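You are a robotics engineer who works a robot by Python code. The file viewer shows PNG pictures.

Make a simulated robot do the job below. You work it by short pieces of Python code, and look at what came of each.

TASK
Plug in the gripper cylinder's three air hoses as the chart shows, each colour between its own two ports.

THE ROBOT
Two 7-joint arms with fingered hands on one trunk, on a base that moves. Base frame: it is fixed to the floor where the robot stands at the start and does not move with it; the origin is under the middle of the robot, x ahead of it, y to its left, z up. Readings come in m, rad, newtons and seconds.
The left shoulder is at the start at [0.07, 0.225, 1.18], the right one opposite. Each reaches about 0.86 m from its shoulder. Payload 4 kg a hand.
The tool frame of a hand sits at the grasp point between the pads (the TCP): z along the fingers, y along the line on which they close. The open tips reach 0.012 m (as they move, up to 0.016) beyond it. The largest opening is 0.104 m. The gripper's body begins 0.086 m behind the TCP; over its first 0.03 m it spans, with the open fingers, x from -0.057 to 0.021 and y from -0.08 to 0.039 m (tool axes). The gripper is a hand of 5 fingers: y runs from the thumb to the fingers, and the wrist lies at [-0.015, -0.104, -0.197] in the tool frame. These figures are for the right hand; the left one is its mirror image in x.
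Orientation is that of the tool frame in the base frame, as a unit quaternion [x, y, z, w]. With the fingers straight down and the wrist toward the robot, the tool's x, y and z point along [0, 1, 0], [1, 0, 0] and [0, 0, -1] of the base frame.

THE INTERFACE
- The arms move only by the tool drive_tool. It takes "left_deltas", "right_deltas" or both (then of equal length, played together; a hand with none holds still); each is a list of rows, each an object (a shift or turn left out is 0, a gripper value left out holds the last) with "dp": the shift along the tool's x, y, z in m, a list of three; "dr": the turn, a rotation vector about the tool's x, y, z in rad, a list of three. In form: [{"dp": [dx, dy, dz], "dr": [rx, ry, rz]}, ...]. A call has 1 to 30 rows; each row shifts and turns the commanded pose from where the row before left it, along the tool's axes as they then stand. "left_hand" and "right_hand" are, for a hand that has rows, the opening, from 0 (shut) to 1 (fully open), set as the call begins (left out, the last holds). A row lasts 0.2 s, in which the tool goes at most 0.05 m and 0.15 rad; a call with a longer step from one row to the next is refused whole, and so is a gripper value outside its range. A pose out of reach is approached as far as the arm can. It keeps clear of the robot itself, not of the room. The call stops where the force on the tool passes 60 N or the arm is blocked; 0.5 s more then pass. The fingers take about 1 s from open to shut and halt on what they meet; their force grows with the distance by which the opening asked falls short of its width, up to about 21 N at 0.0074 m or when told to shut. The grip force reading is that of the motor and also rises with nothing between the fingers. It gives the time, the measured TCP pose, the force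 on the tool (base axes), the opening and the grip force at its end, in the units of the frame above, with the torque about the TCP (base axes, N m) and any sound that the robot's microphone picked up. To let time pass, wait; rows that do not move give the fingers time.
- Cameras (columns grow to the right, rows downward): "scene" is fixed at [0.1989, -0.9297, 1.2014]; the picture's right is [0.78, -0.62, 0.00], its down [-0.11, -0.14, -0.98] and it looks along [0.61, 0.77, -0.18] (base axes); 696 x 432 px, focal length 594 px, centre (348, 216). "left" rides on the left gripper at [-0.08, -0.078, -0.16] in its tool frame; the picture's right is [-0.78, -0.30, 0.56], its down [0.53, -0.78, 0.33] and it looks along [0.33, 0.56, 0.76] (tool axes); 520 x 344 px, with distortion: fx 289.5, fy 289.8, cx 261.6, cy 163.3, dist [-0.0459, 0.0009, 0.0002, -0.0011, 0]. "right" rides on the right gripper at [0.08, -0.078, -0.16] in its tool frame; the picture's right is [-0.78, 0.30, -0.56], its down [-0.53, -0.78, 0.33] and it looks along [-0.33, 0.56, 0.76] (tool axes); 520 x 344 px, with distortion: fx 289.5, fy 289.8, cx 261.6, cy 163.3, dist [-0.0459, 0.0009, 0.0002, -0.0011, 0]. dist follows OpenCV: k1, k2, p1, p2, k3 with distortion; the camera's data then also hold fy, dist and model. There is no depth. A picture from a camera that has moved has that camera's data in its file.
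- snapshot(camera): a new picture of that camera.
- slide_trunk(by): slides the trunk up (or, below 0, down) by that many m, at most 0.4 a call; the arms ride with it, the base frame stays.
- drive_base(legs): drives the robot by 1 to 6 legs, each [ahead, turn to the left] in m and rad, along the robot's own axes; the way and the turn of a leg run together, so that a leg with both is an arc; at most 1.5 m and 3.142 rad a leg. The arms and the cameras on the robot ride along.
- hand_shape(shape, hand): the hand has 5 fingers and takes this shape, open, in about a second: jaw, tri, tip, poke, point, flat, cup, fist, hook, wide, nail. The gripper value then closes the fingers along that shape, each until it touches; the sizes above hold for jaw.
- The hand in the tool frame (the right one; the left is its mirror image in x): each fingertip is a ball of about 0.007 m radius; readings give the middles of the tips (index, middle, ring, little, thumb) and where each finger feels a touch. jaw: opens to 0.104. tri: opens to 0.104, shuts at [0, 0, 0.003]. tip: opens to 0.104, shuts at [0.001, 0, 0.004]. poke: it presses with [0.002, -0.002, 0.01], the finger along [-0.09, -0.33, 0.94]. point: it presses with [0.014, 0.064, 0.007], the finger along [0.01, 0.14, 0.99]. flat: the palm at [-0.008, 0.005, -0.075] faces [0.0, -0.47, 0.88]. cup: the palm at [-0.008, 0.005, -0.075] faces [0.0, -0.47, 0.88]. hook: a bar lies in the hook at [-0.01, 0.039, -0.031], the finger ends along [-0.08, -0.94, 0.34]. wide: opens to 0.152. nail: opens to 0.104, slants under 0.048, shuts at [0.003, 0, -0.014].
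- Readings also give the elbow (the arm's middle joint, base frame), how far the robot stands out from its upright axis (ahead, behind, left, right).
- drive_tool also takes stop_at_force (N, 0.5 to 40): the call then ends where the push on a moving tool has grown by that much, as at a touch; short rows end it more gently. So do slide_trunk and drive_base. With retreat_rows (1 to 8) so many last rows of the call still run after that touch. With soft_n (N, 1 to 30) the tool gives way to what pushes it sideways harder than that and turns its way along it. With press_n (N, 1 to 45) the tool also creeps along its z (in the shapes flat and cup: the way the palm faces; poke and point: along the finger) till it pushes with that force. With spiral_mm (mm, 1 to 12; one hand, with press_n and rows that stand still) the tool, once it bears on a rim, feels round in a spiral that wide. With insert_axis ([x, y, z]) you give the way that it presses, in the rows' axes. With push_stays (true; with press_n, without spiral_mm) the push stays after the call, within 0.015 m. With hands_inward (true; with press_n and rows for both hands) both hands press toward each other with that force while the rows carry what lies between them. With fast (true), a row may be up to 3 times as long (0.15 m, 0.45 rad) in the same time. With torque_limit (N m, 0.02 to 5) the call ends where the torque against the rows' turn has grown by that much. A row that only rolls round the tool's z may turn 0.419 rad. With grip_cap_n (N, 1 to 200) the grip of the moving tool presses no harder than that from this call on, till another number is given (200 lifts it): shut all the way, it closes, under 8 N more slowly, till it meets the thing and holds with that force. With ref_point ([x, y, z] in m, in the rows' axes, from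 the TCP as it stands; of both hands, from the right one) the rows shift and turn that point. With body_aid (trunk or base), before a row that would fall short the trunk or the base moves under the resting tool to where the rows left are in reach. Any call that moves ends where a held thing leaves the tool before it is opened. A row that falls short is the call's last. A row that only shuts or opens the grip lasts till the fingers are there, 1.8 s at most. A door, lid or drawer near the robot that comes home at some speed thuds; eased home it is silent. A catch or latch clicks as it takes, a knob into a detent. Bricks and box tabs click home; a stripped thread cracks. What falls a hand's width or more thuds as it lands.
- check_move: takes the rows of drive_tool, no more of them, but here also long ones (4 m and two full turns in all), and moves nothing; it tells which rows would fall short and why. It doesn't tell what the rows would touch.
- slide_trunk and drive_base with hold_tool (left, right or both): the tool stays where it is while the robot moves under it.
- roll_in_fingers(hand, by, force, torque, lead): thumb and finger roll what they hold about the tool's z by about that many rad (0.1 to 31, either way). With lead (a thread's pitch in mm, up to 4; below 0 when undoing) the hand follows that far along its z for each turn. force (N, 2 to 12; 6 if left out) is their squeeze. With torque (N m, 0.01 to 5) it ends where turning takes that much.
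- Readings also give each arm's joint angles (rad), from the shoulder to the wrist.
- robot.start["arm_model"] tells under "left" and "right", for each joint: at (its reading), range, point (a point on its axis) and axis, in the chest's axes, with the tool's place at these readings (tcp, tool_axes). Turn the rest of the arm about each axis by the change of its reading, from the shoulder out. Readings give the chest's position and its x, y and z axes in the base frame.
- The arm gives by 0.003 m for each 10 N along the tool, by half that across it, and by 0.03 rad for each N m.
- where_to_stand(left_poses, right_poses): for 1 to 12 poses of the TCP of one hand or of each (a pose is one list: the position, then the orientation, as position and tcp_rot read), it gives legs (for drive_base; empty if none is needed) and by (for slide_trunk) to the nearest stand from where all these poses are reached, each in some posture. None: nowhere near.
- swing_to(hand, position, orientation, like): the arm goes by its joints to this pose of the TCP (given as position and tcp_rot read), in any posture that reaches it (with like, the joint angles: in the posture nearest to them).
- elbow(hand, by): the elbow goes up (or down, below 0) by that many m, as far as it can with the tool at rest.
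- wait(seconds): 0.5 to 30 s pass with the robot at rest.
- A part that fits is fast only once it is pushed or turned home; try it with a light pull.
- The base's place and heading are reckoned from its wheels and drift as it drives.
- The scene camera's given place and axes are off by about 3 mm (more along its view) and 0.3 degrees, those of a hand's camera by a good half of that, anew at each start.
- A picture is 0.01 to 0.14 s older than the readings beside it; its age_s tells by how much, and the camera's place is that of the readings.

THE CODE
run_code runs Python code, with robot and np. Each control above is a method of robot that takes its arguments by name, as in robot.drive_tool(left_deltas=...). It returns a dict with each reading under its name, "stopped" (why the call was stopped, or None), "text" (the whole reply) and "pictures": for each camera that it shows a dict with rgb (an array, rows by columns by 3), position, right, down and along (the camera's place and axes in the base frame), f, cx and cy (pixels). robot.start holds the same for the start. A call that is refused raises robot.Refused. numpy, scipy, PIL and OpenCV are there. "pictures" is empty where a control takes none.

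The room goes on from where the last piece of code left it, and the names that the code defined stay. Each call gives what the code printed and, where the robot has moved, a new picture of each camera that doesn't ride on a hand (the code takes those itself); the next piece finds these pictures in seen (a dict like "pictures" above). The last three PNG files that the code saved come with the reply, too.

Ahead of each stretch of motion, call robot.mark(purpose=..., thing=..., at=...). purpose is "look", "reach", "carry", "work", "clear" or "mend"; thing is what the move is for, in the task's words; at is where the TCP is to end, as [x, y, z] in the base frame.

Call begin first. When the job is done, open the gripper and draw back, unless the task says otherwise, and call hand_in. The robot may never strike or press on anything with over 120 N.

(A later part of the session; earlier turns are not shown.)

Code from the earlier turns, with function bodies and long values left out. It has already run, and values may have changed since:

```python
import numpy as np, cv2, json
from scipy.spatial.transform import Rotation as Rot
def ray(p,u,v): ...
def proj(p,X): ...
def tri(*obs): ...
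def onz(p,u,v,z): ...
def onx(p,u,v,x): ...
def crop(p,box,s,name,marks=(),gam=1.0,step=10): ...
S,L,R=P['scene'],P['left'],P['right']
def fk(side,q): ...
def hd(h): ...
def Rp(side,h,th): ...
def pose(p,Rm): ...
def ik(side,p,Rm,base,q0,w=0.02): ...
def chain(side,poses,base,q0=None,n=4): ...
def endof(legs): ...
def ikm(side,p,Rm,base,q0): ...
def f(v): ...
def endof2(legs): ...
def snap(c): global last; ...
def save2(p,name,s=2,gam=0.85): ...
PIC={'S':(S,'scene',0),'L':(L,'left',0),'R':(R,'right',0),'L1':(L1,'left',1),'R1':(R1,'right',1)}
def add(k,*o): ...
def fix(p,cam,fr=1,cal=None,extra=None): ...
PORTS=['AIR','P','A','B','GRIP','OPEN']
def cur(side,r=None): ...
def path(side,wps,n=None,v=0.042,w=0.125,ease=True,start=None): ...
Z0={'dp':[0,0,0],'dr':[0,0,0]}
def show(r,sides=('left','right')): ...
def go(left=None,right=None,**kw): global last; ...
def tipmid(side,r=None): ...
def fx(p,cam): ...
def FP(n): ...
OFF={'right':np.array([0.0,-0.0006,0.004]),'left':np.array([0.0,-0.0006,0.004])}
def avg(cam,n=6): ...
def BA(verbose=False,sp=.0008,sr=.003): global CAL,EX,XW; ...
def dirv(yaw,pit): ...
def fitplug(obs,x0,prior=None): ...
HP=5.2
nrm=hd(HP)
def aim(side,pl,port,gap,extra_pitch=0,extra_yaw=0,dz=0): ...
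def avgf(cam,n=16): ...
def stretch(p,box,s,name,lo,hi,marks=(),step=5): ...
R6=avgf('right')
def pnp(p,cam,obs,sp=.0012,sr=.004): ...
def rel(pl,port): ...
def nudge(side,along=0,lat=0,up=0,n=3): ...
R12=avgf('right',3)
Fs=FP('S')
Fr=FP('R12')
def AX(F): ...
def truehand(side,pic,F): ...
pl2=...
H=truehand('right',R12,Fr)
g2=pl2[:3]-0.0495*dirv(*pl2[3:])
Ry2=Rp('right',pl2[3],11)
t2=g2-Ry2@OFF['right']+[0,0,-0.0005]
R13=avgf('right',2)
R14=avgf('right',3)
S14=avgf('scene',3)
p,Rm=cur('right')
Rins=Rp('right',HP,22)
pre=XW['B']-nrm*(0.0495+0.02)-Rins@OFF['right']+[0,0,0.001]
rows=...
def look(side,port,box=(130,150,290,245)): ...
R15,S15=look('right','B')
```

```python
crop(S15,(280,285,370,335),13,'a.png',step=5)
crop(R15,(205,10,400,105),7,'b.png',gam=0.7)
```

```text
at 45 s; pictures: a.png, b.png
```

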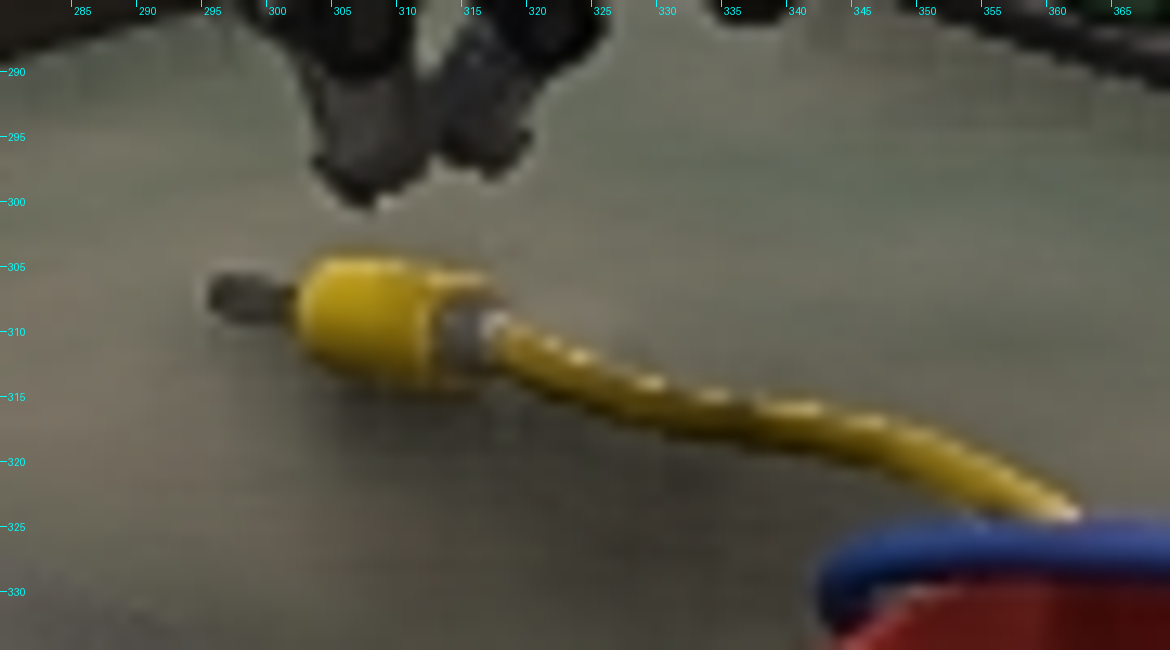

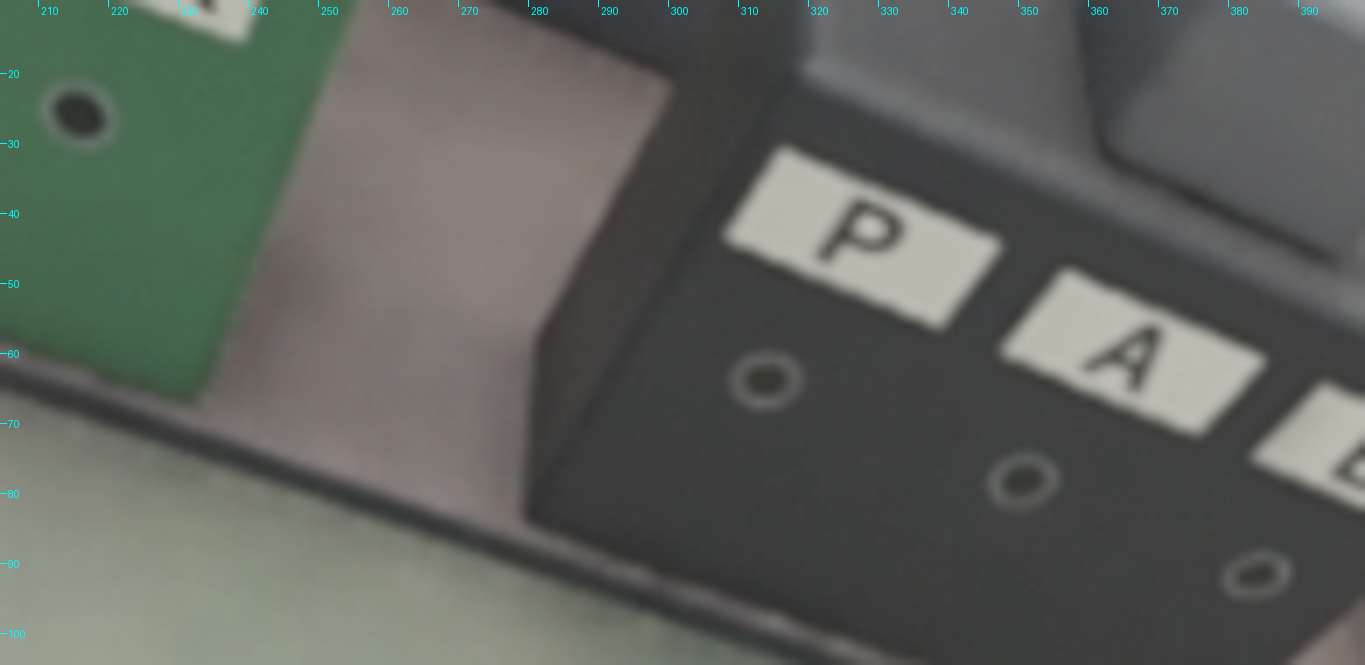

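```python
Fr=pnp(R15,'right',[('AIR',215.8,26.0,.3),('P',314.0,63.9,.3),('A',350.7,78.2,.3),('B',384.0,91.7,.3),('jawbolt',58.8,58.6,.7)])
pl2=fitplug([(Fr,0,176.3,210.6,.5,.3),(Fr,.03,214.8,220.0,.7,.3),(Fs,0,295.7,307.2,.7,.4),(Fs,.03,304.8,308.6,1.5,.4),(Fs,.058,314.3,309.9,1,.4),(Fs,.067,317.8,310.2,1,.4)],pl2)
H=truehand('right',R15,Fr);g2=pl2[:3]-0.048*dirv(*pl2[3:]);print(g2)
OFF['right']=np.array([0.001,-0.0007,0.002])
Ry2=Rp('right',pl2[3],11);t2=g2-Ry2@OFF['right'];print(t2)
robot.mark(purpose='mend',thing='second yellow hose plug',at=list(map(float,t2)))
go(right=path('right',[(t2+[0,0,0.02],Ry2),(t2,Ry2)],v=0.006,start=H),right_hand=0.27)
R16=avgf('right',2);S16=avgf('scene',3)
crop(R16,(170,160,310,260),7,'a.png');crop(S16,(280,280,370,335),12,'c.png',step=5)
```

```text
pnp [ 0.0002 -0.0002 -0.0003  0.0012  0.0021  0.0003] res [-0.2 -0.5  0.1 -0.5 -0.4  0.4  0.4  0.3  0.4  0.6]
tip [ 0.7395 -0.1217  0.8527] yaw 88.9 pitch -11.7 res [ 0.8 -0.1 -0.6  0.4 -0.9  0.1 -0.7 -0.3 -0.8 -0.4 -0.4  0.1]
[ 0.7386 -0.1687  0.8624]
[ 0.7393 -0.17    0.8642]
t 47.3 stopped None
right p [0.7379, -0.1698, 0.8618] F [-0.1, 0.4, -0.6] T [-0.02, 0.0, -0.02] open 0.0303 grip 0.0 
  q [1.545, 0.003, -1.932, 1.663, -2.351, 1.194, -1.154] tips [0.0015, 0.0191, 0.0036] [-0.0005, -0.0225, 0.0031]
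  >> right joints allow a turn about the tool's z of: [1.396, -2.269]
at 47 s; pictures: scene, a.png, c.png
```

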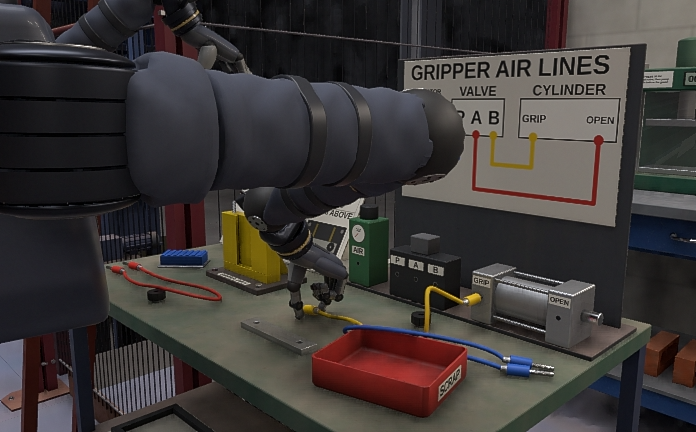

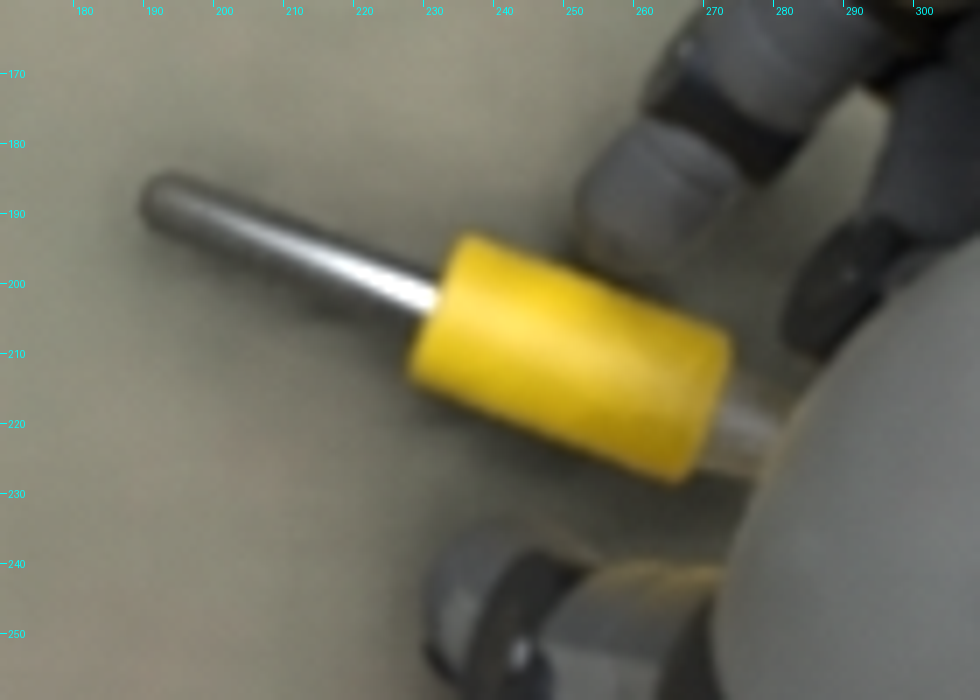

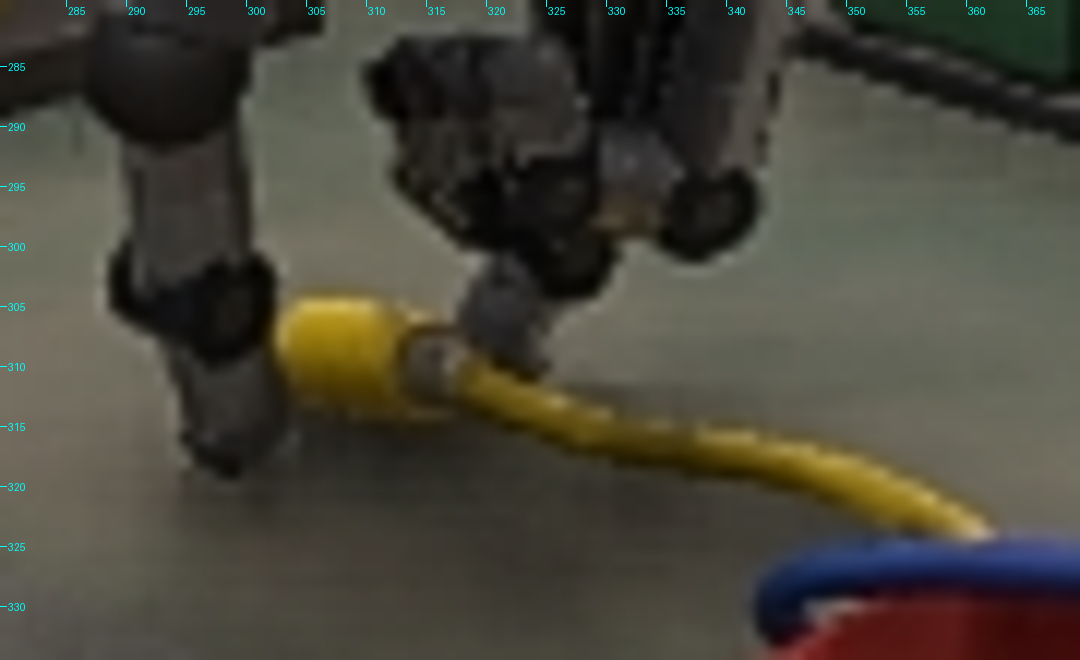

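```python
p,Rm=cur('right')
go(right=[{'dp':list(map(float,Rm.T@np.array([0.001,-0.001,0.0012]))),'dr':[0,0,0]},Z0,Z0,Z0,Z0],right_hand=0.0,grip_cap_n=12)
R16=avgf('right',2);S16=avgf('scene',3)
crop(R16,(170,160,310,260),7,'a.png');crop(S16,(280,280,370,335),12,'c.png',step=5)
```

```text
t 48.8 stopped None
right p [0.7402, -0.1694, 0.8622] F [0.8, 0.6, 1.1] T [0.02, 0.01, -0.02] open 0.0127 grip 11.5 
  q [1.546, 0.003, -1.93, 1.662, -2.347, 1.192, -1.157] tips [0.0014, 0.0106, 0.0045] [0.0009, -0.0126, 0.0025]
  >> left_mean force: [-0.24, 0.0, -0.17]
  >> right_mean force: [-0.06, -0.01, 0.09]
  >> right_touch: [[0.001, 0.0075, 0.0029], -, -, -, [0.0, -0.0072, 0.0026]]
  >> right joints allow a turn about the tool's z of: [1.396, -2.269]
at 49 s; pictures: scene, a.png, c.png
```

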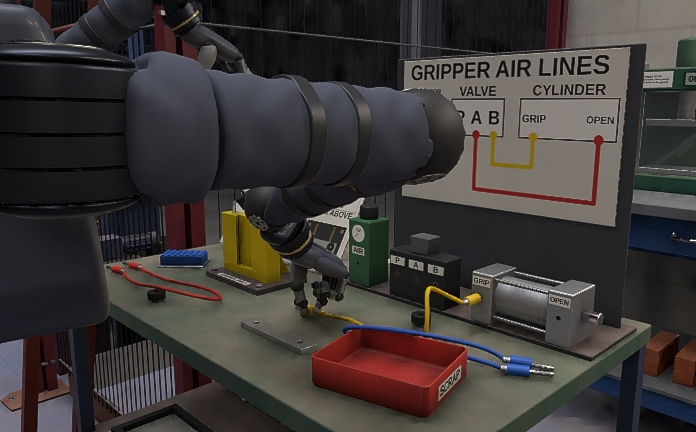

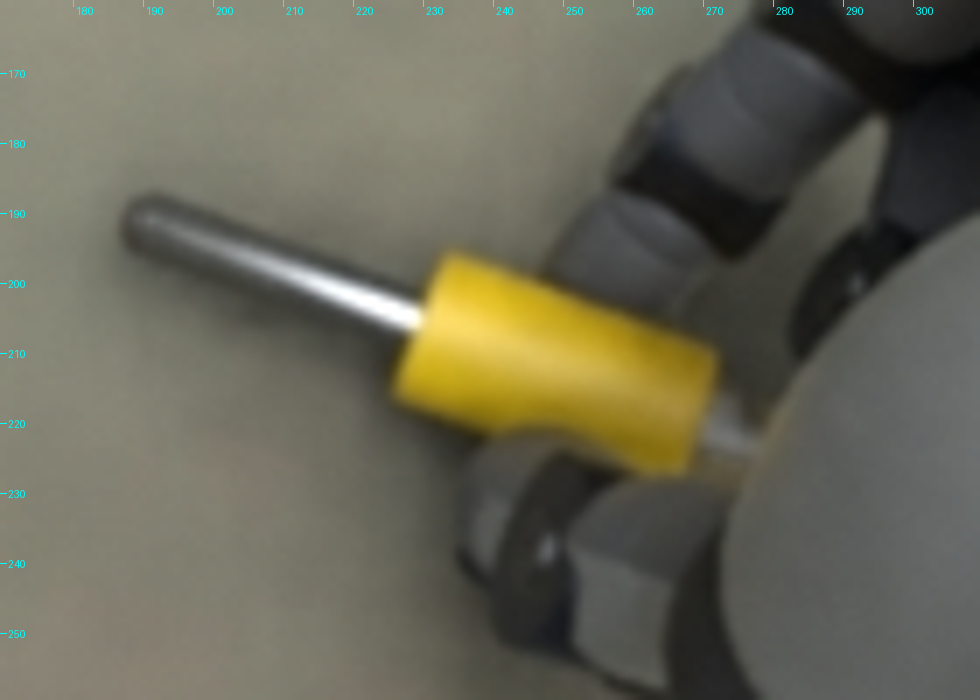

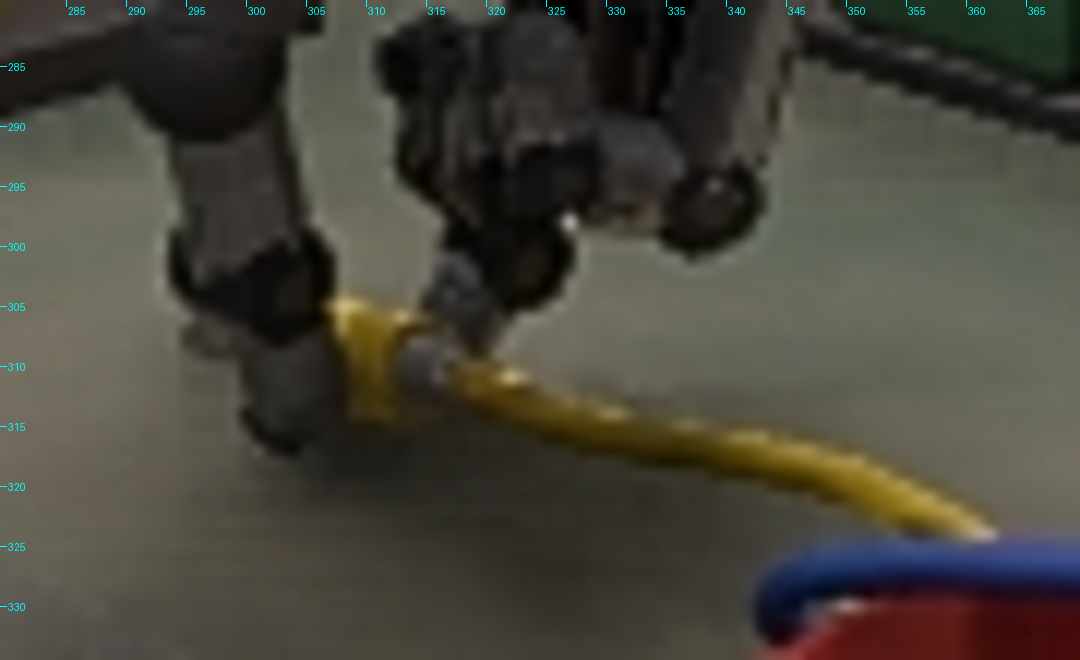

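```python
robot.mark(purpose='carry',thing='second yellow hose plug to B',at=list(map(float,XW['B']-nrm*0.03)))
p,Rm=cur('right');Rins=Rp('right',HP,22)
pre=XW['B']-nrm*(0.046+0.02)-Rins@OFF['right']+[0,0,0.001]
rows=path('right',[(p+[0.004,0,0.02],Rp('right',85,13)),([0.797,-0.205,0.908],Rp('right',48,18)),(pre,Rins)],v=0.018,w=0.1)
go(right=rows)
R17,S17=look('right','B')
```

```text
t 52.9 stopped None
right p [0.8405, -0.2883, 0.9043] F [1.0, 0.3, 0.6] T [0.02, 0.03, -0.02] open 0.0119 grip 12.0 
  q [1.4, -0.099, -1.651, 1.168, -2.295, 1.915, -0.368] tips [0.0014, 0.0106, 0.0045] [0.0009, -0.0126, 0.0025]
  >> right_touch: [[0.0006, 0.0073, 0.0027], -, -, -, [0.0, -0.0083, 0.0031]]
  >> right joints allow a turn about the tool's z of: [4.014, -3.142]
{'AIR': array([-59.2, 549.3]), 'P': array([ 78.9, 305.8]), 'A': array([122.4, 234. ]), 'B': array([156.9, 178. ]), 'GRIP': array([209.2,  94.2]), 'OPEN': array([255.6,  21.1])}
at 53 s; pictures: scene, a.png, b.png, c.png
```

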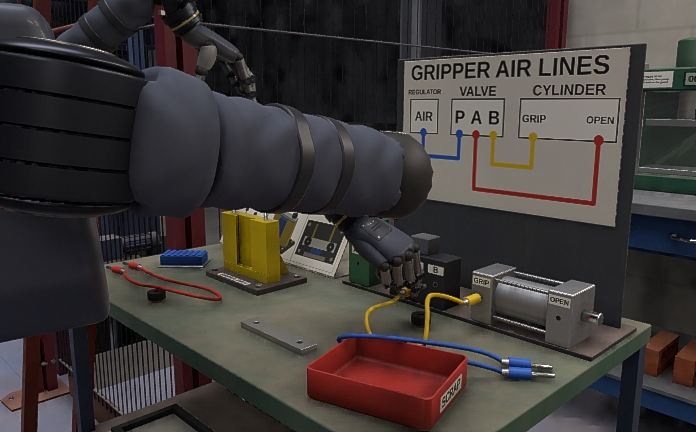

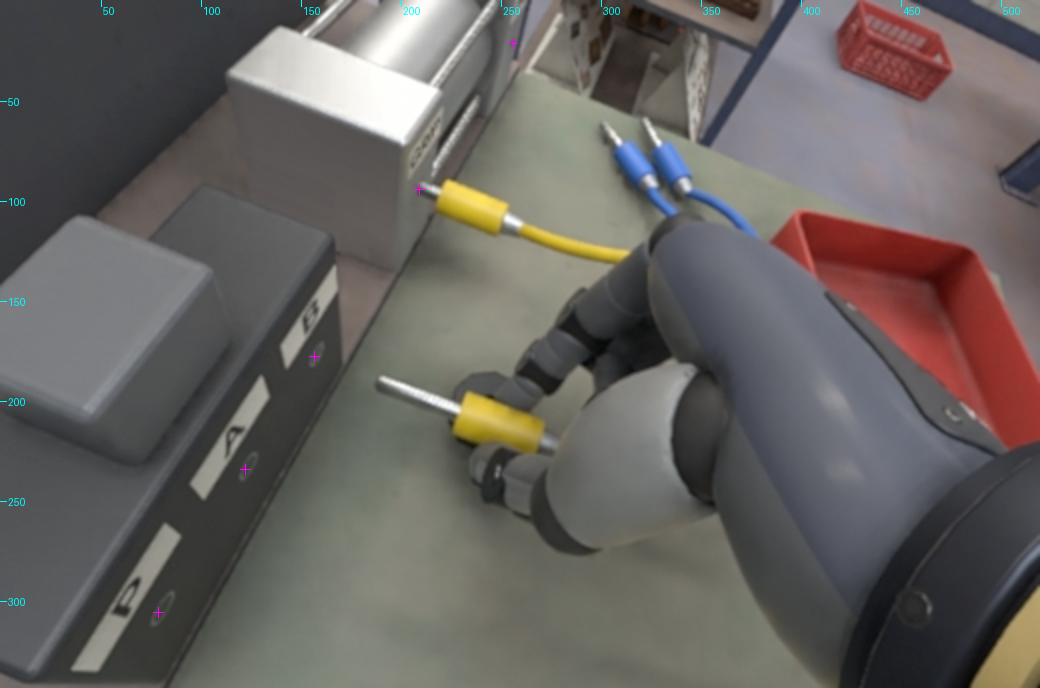

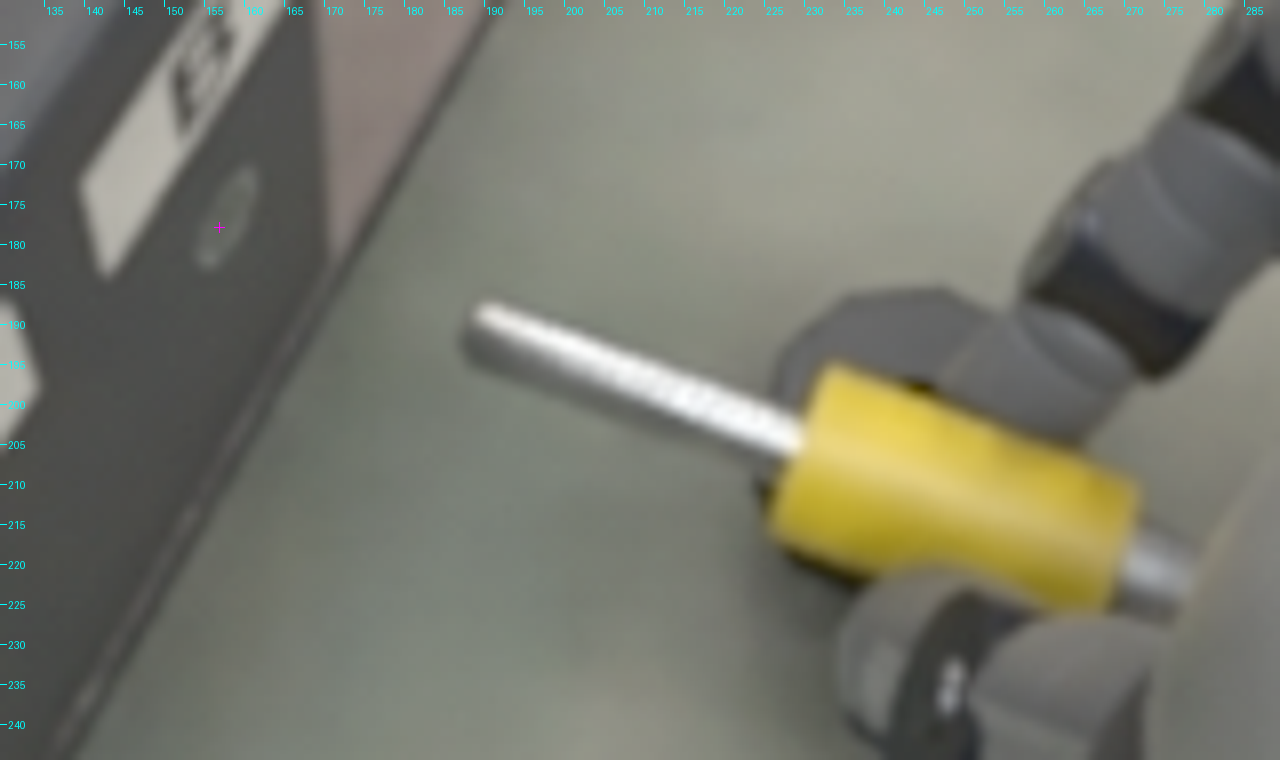

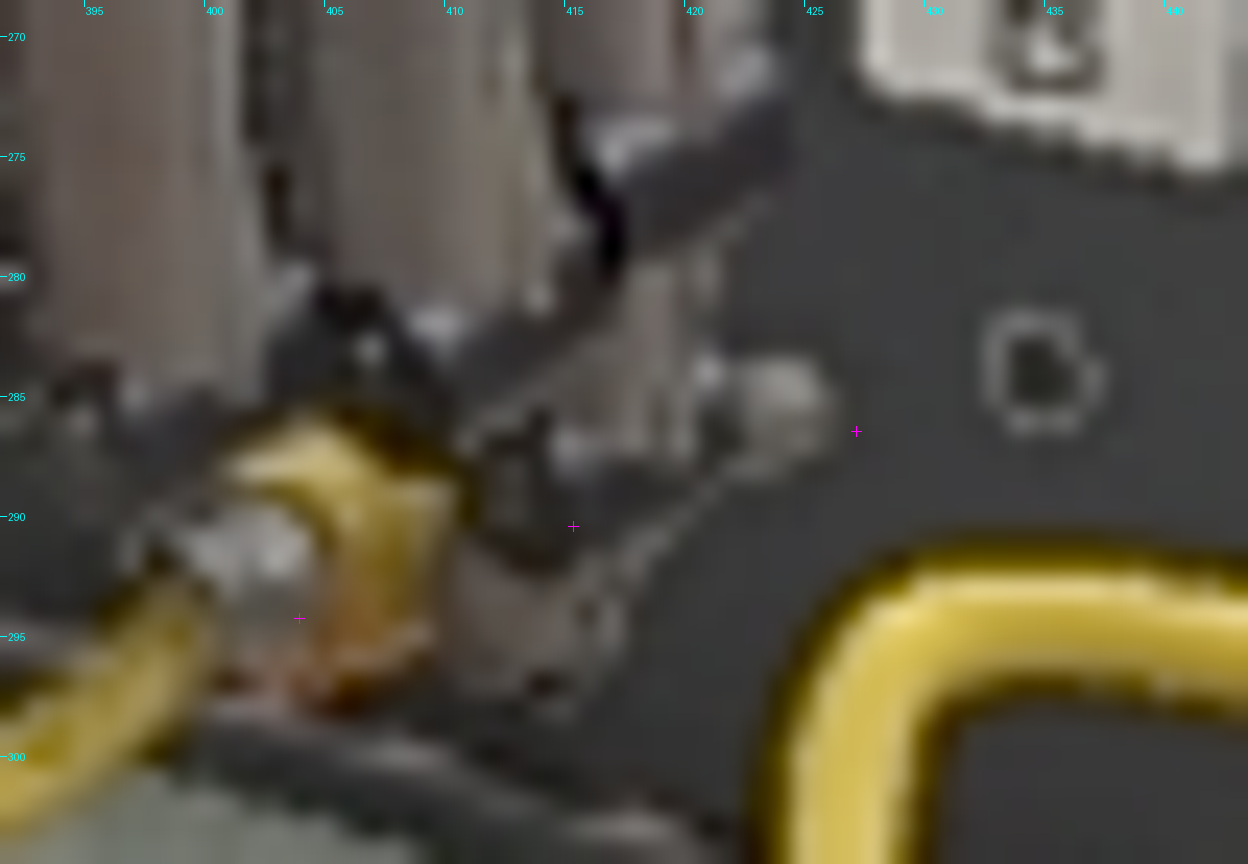

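```python
crop(S17,(295,315,480,432),7,'a.png',gam=0.8);crop(S,(295,305,480,432),7,'b.png',gam=0.8)
crop(R17,(65,215,140,322),9,'c.png',gam=0.6,step=5)
Fr=pnp(R17,'right',[('B',157.7,176.8,.3),('A',124,232.5,.5),('P',81,303.5,.5),('GRIP',210,93.8,.7),('cylc1',203,72,1.5),('cylc3',113,37.3,1.5)])
pl=fitplug([(Fr,0,187.3,190.0,.5,.3),(Fr,.03,228.7,205.0,1,.3),(Fr,.058,269.3,218.7,1,.6),(Fs,0,426.2,284.9,.6,.3),(Fs,.058,403.7,292.3,1,.4)],[0.89,-0.283,0.9,5,0]);rel(pl,'B')
```

```text
pnp [ 0.      0.0005 -0.0013 -0.001  -0.001   0.0014] res [ 0.5  0.5 -0.4 -0.1 -0.2  0.1 -0.6 -0.1 -0.6 -0.2  1.  -1.7]
tip [ 0.8872 -0.2815  0.9024] yaw 7.0 pitch -1.1 res [ 0.4  0.1 -0.6 -0.7  0.7  0.6 -1.4 -0.1 -0.7  0.1]
tip rel: along -22.3 lat 1.9 up 2.3 mm; yaw err 1.8 pitch -1.1
at 53 s; pictures: a.png, b.png, c.png
```

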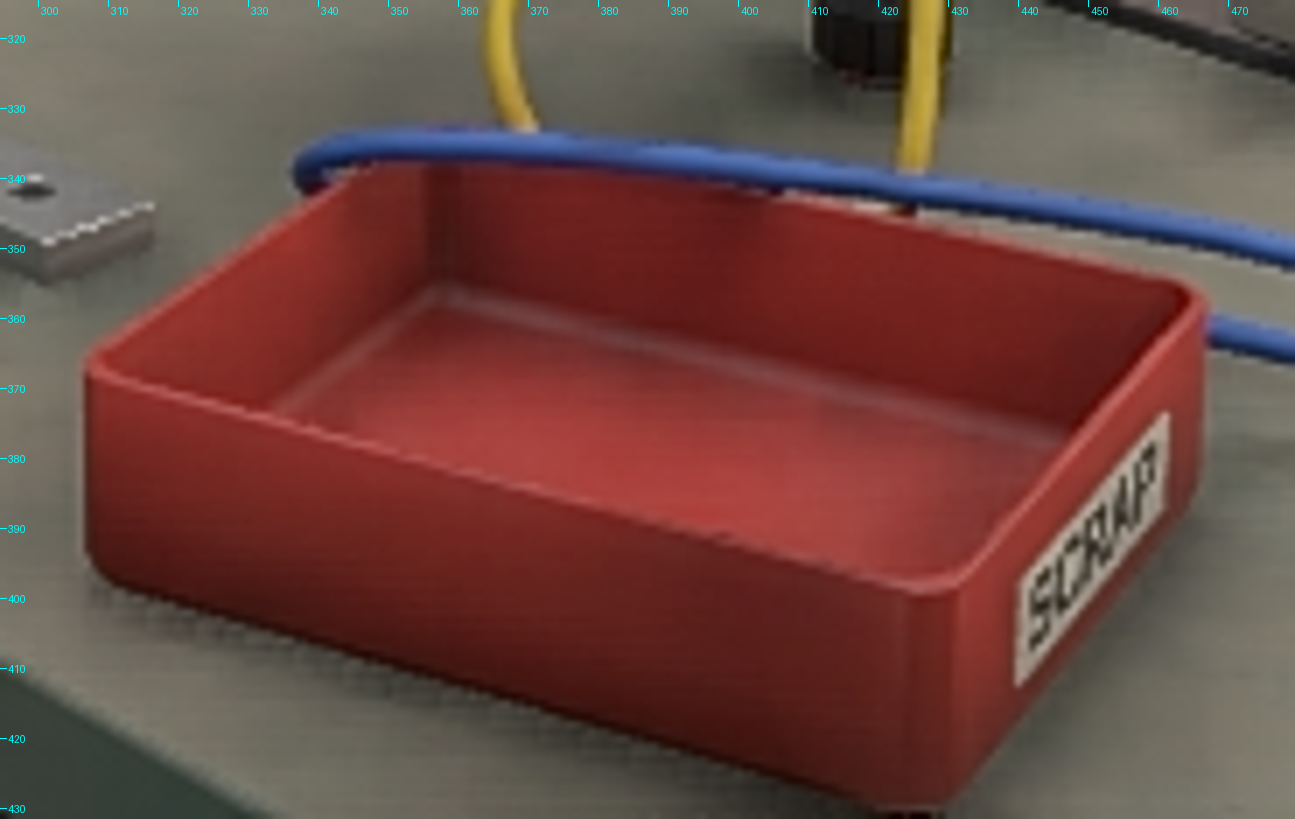

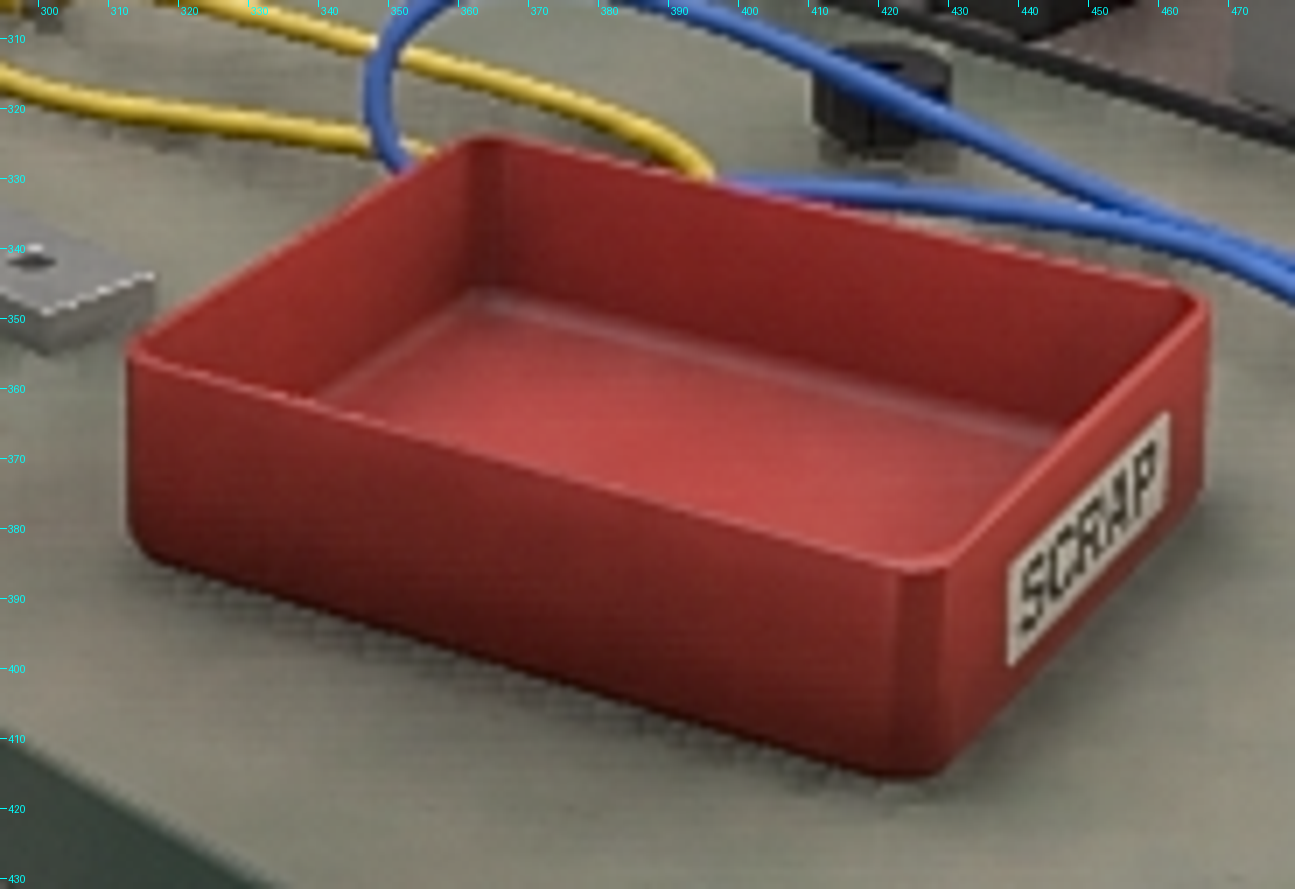

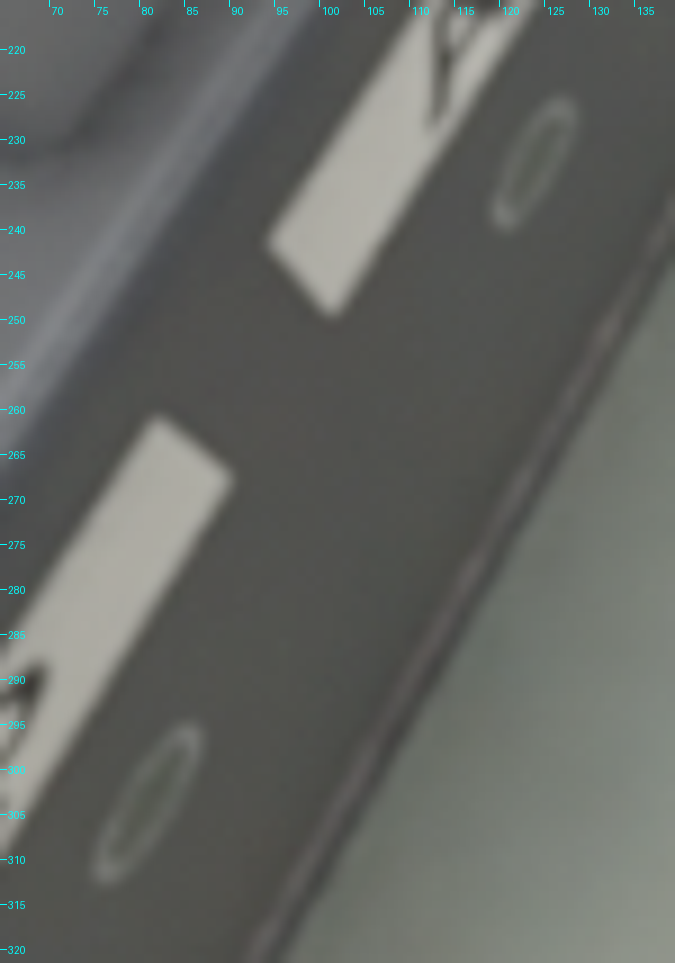

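```python
TR0=np.array([onz(Fs,u,v,0.885) for u,v in [(364,323.5),(467.5,346.5),(427,387),(312.5,355)]]);print(TR0,TR0.mean(0))
TR1=np.array([onz(Fs,u,v,0.885) for u,v in [(356,332),(467,356),(428,400),(306.5,367.5)]]);print(TR1,TR1.mean(0)-TR0.mean(0))
def aim(side,H,pl,port,gap,dz=0):
    p,Rm=H;d=dirv(pl[3],pl[4]);n=nrm
    ax=np.cross(d,n);s=np.linalg.norm(ax);Q=Rot.from_rotvec(ax/max(s,1e-9)*np.arcsin(s)).as_matrix()
    return XW[port]-gap*nrm+[0,0,dz]+Q@(p-pl[:3]),Q@Rm
H=truehand('right',R17,Fr);tp,tR=aim('right',H,pl,'B',0.003)
robot.mark(purpose='work',thing='second yellow hose plug into B',at=list(map(float,XW['B']-nrm*0.026)))
go(right=path('right',[(tp,tR)],v=0.007,w=0.05,start=H))
R18,S18=look('right','B',(160,160,290,235))
```

```text
[[ 0.727  -0.315   0.885 ]
 [ 0.7795 -0.4615  0.885 ]
 [ 0.657  -0.5065  0.885 ]
 [ 0.6067 -0.357   0.885 ]] [ 0.6926 -0.41    0.885 ]
[[ 0.6977 -0.3326  0.885 ]
 [ 0.7561 -0.4804  0.885 ]
 [ 0.6365 -0.5278  0.885 ]
 [ 0.5804 -0.3817  0.885 ]] [-0.0249 -0.0206  0.    ]
t 54.2 stopped None
right p [0.8609, -0.2876, 0.9019] F [-0.2, 0.8, -1.1] T [-0.03, 0.03, 0.01] open 0.0119 grip 12.0 
  q [1.4, -0.138, -1.658, 1.052, -2.309, 1.862, -0.389] tips [0.0014, 0.0106, 0.0045] [0.0009, -0.0126, 0.0025]
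  >> right_touch: [[0.001, 0.0063, 0.0026], -, -, -, [0.0005, -0.008, 0.0036]]
  >> right joints allow a turn about the tool's z of: [4.014, -3.142]
{'AIR': array([ -8.8, 578.8]), 'P': array([113.2, 322.7]), 'A': array([151.1, 247.3]), 'B': array([181. , 188.5]), 'GRIP': array([226.1, 100.7]), 'OPEN': array([266. ,  24.1])}
at 54 s; pictures: scene, a.png, b.png, c.png
```

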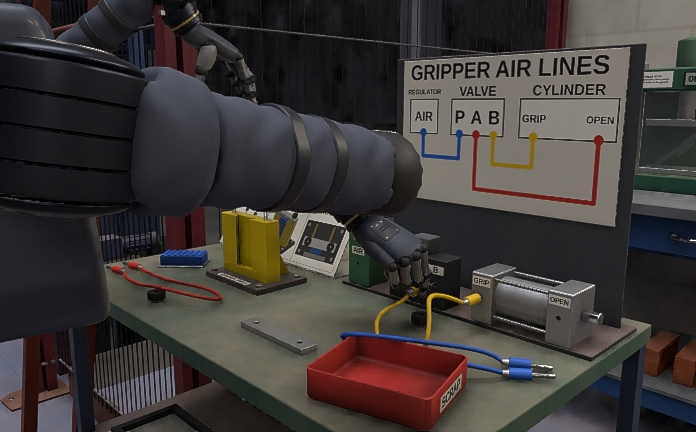

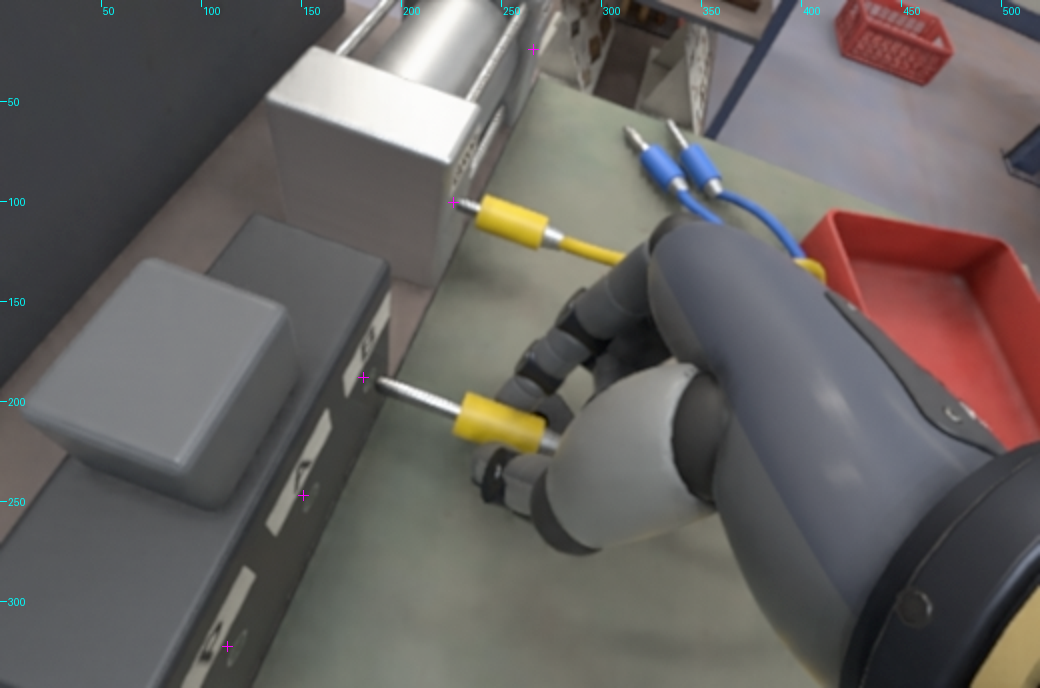

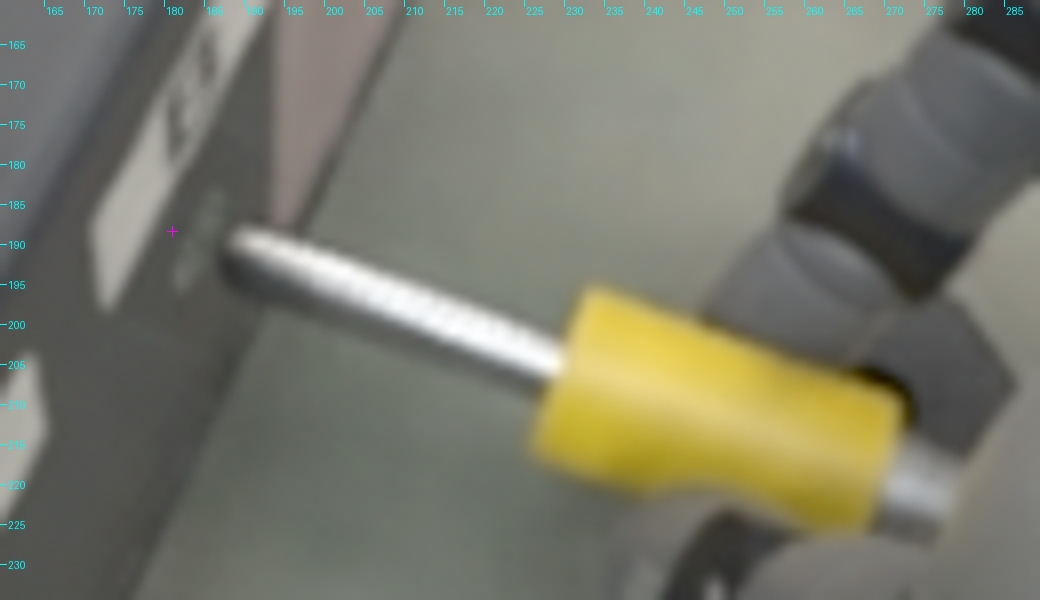

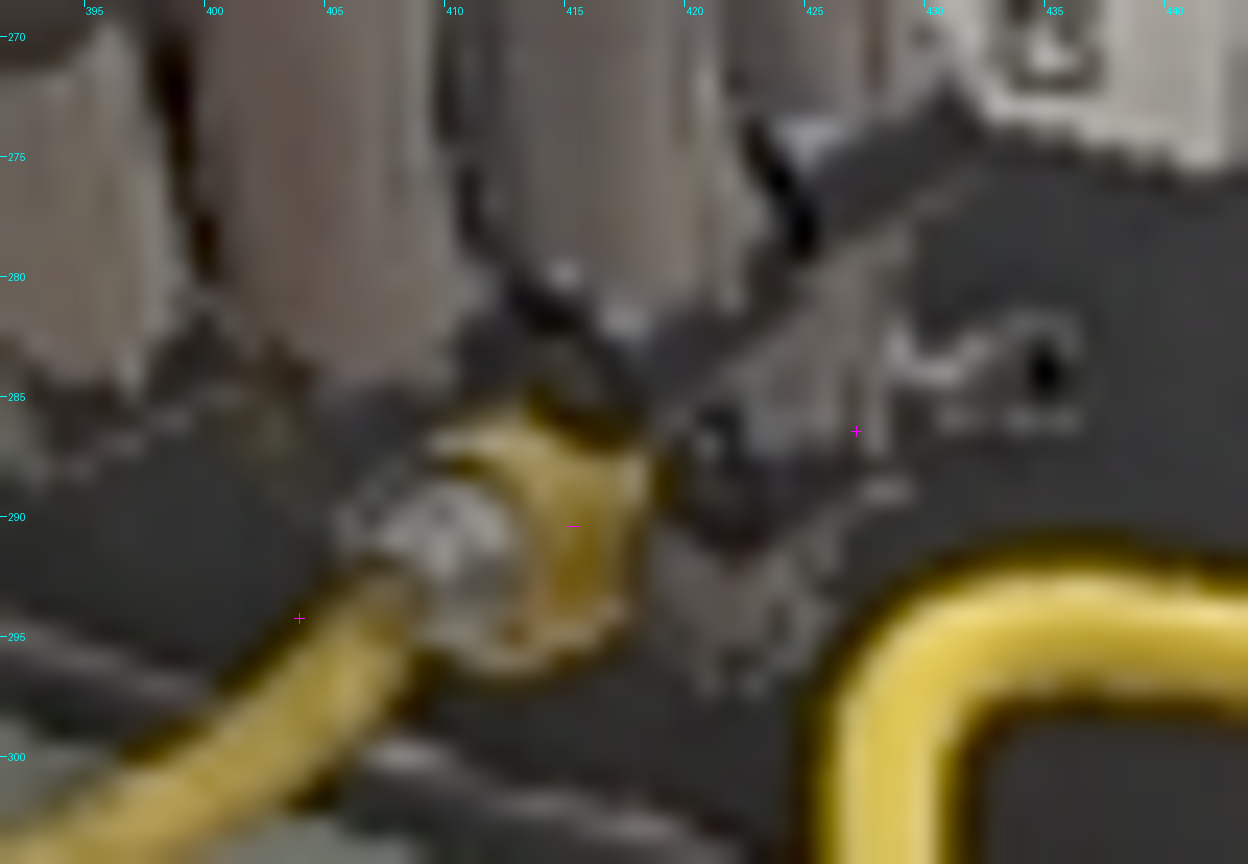

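```python
r=go(right=nudge('right',14,0,0,5),stop_at_force=4)
if not r['stopped']:
    go(right=nudge('right',22,0,0,11),stop_at_force=23,grip_cap_n=200)
R19=avgf('right',4);crop(R19,(170,160,310,235),9,'c.png',gam=0.7,step=5)
```

```text
t 55.6 stopped None
right p [0.8729, -0.2857, 0.9022] F [-2.4, -0.5, -0.2] T [-0.03, 0.01, -0.01] open 0.0115 grip 12.6 
  q [1.405, -0.169, -1.665, 0.969, -2.313, 1.827, -0.429] tips [0.0014, 0.0106, 0.0045] [0.0009, -0.0126, 0.0025]
  >> right_touch: [[0.0009, 0.007, 0.0028], -, -, -, [-0.0003, -0.0074, 0.0028]]
  >> right joints allow a turn about the tool's z of: [0.698, -3.142]
t 58.3 stopped None
right p [0.8909, -0.2842, 0.9019] F [-15.0, -1.2, -1.7] T [0.01, 0.06, -0.09] open 0.0094 grip 21.1 
  q [1.408, -0.22, -1.67, 0.831, -2.309, 1.772, -0.499] tips [0.0011, 0.0115, 0.0043] [-0.0037, -0.0104, 0.0019]
  >> right_touch: [[0.0002, 0.0081, 0.0041], -, -, -, [-0.0042, -0.0062, 0.0017]]
  >> right joints allow a turn about the tool's z of: [0.349, -2.967]
at 58 s; pictures: scene, c.png
```

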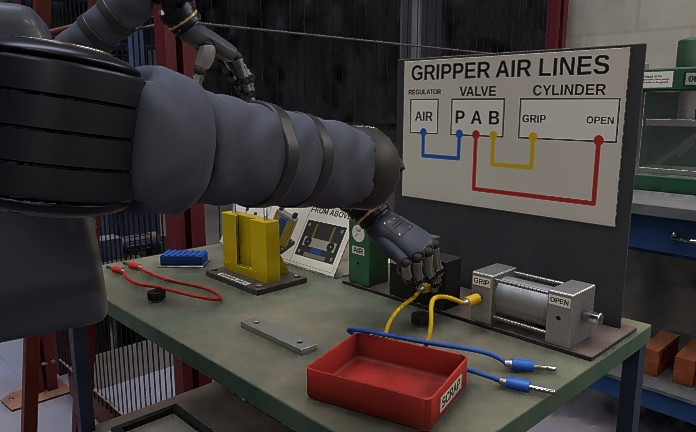

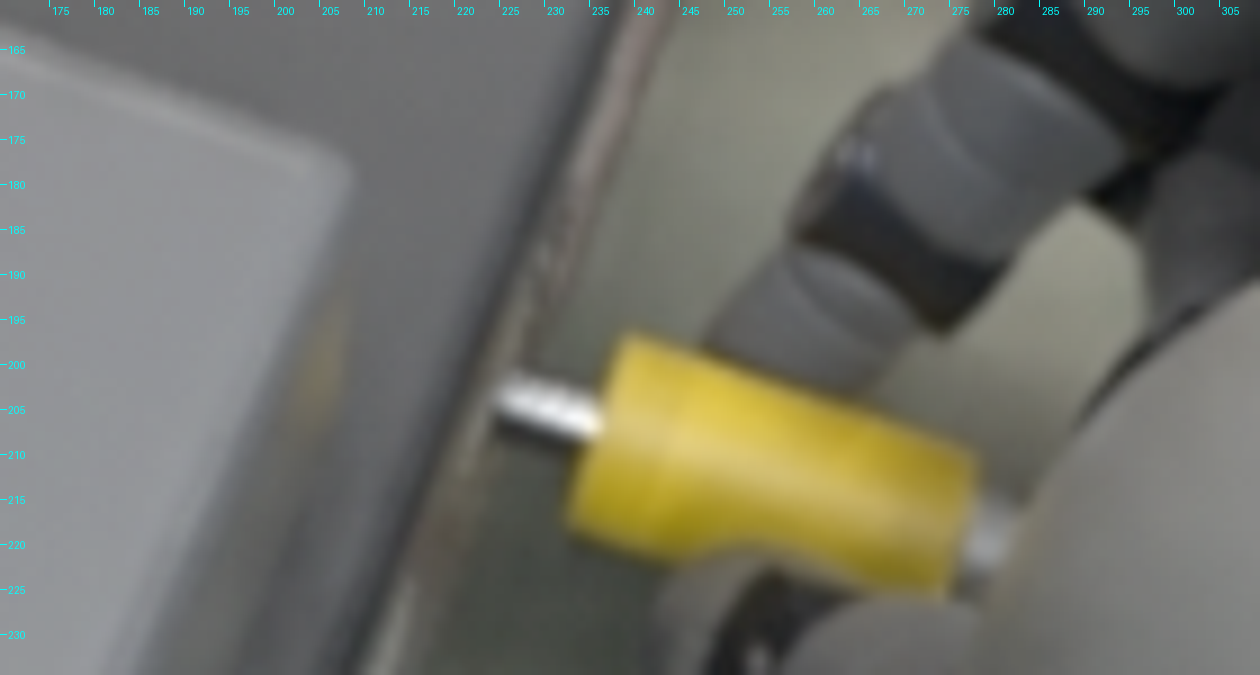

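```python
go(right=nudge('right',7,0,0.4,5)+[Z0]*2,stop_at_force=10)
R20=avgf('right',4);crop(R20,(170,160,310,235),9,'c.png',gam=0.7,step=5)
```

```text
t 59.8 stopped None
right p [0.8985, -0.2827, 0.9031] F [-14.5, -2.4, -1.8] T [-0.02, 0.02, -0.08] open 0.0096 grip 21.0 
  q [1.408, -0.246, -1.674, 0.768, -2.311, 1.747, -0.525] tips [0.0011, 0.0115, 0.0043] [-0.0037, -0.0104, 0.0019]
  >> left_mean force: [-0.13, 0.33, -0.13]
  >> right_mean force: [-14.17, -2.29, -1.32]
  >> right_touch: [[0.0001, 0.0084, 0.0039], -, -, -, [-0.0038, -0.0064, 0.0025]]
  >> right joints allow a turn about the tool's z of: [0.175, -2.967]
  >> heard: snap
at 60 s; pictures: scene, c.png
```

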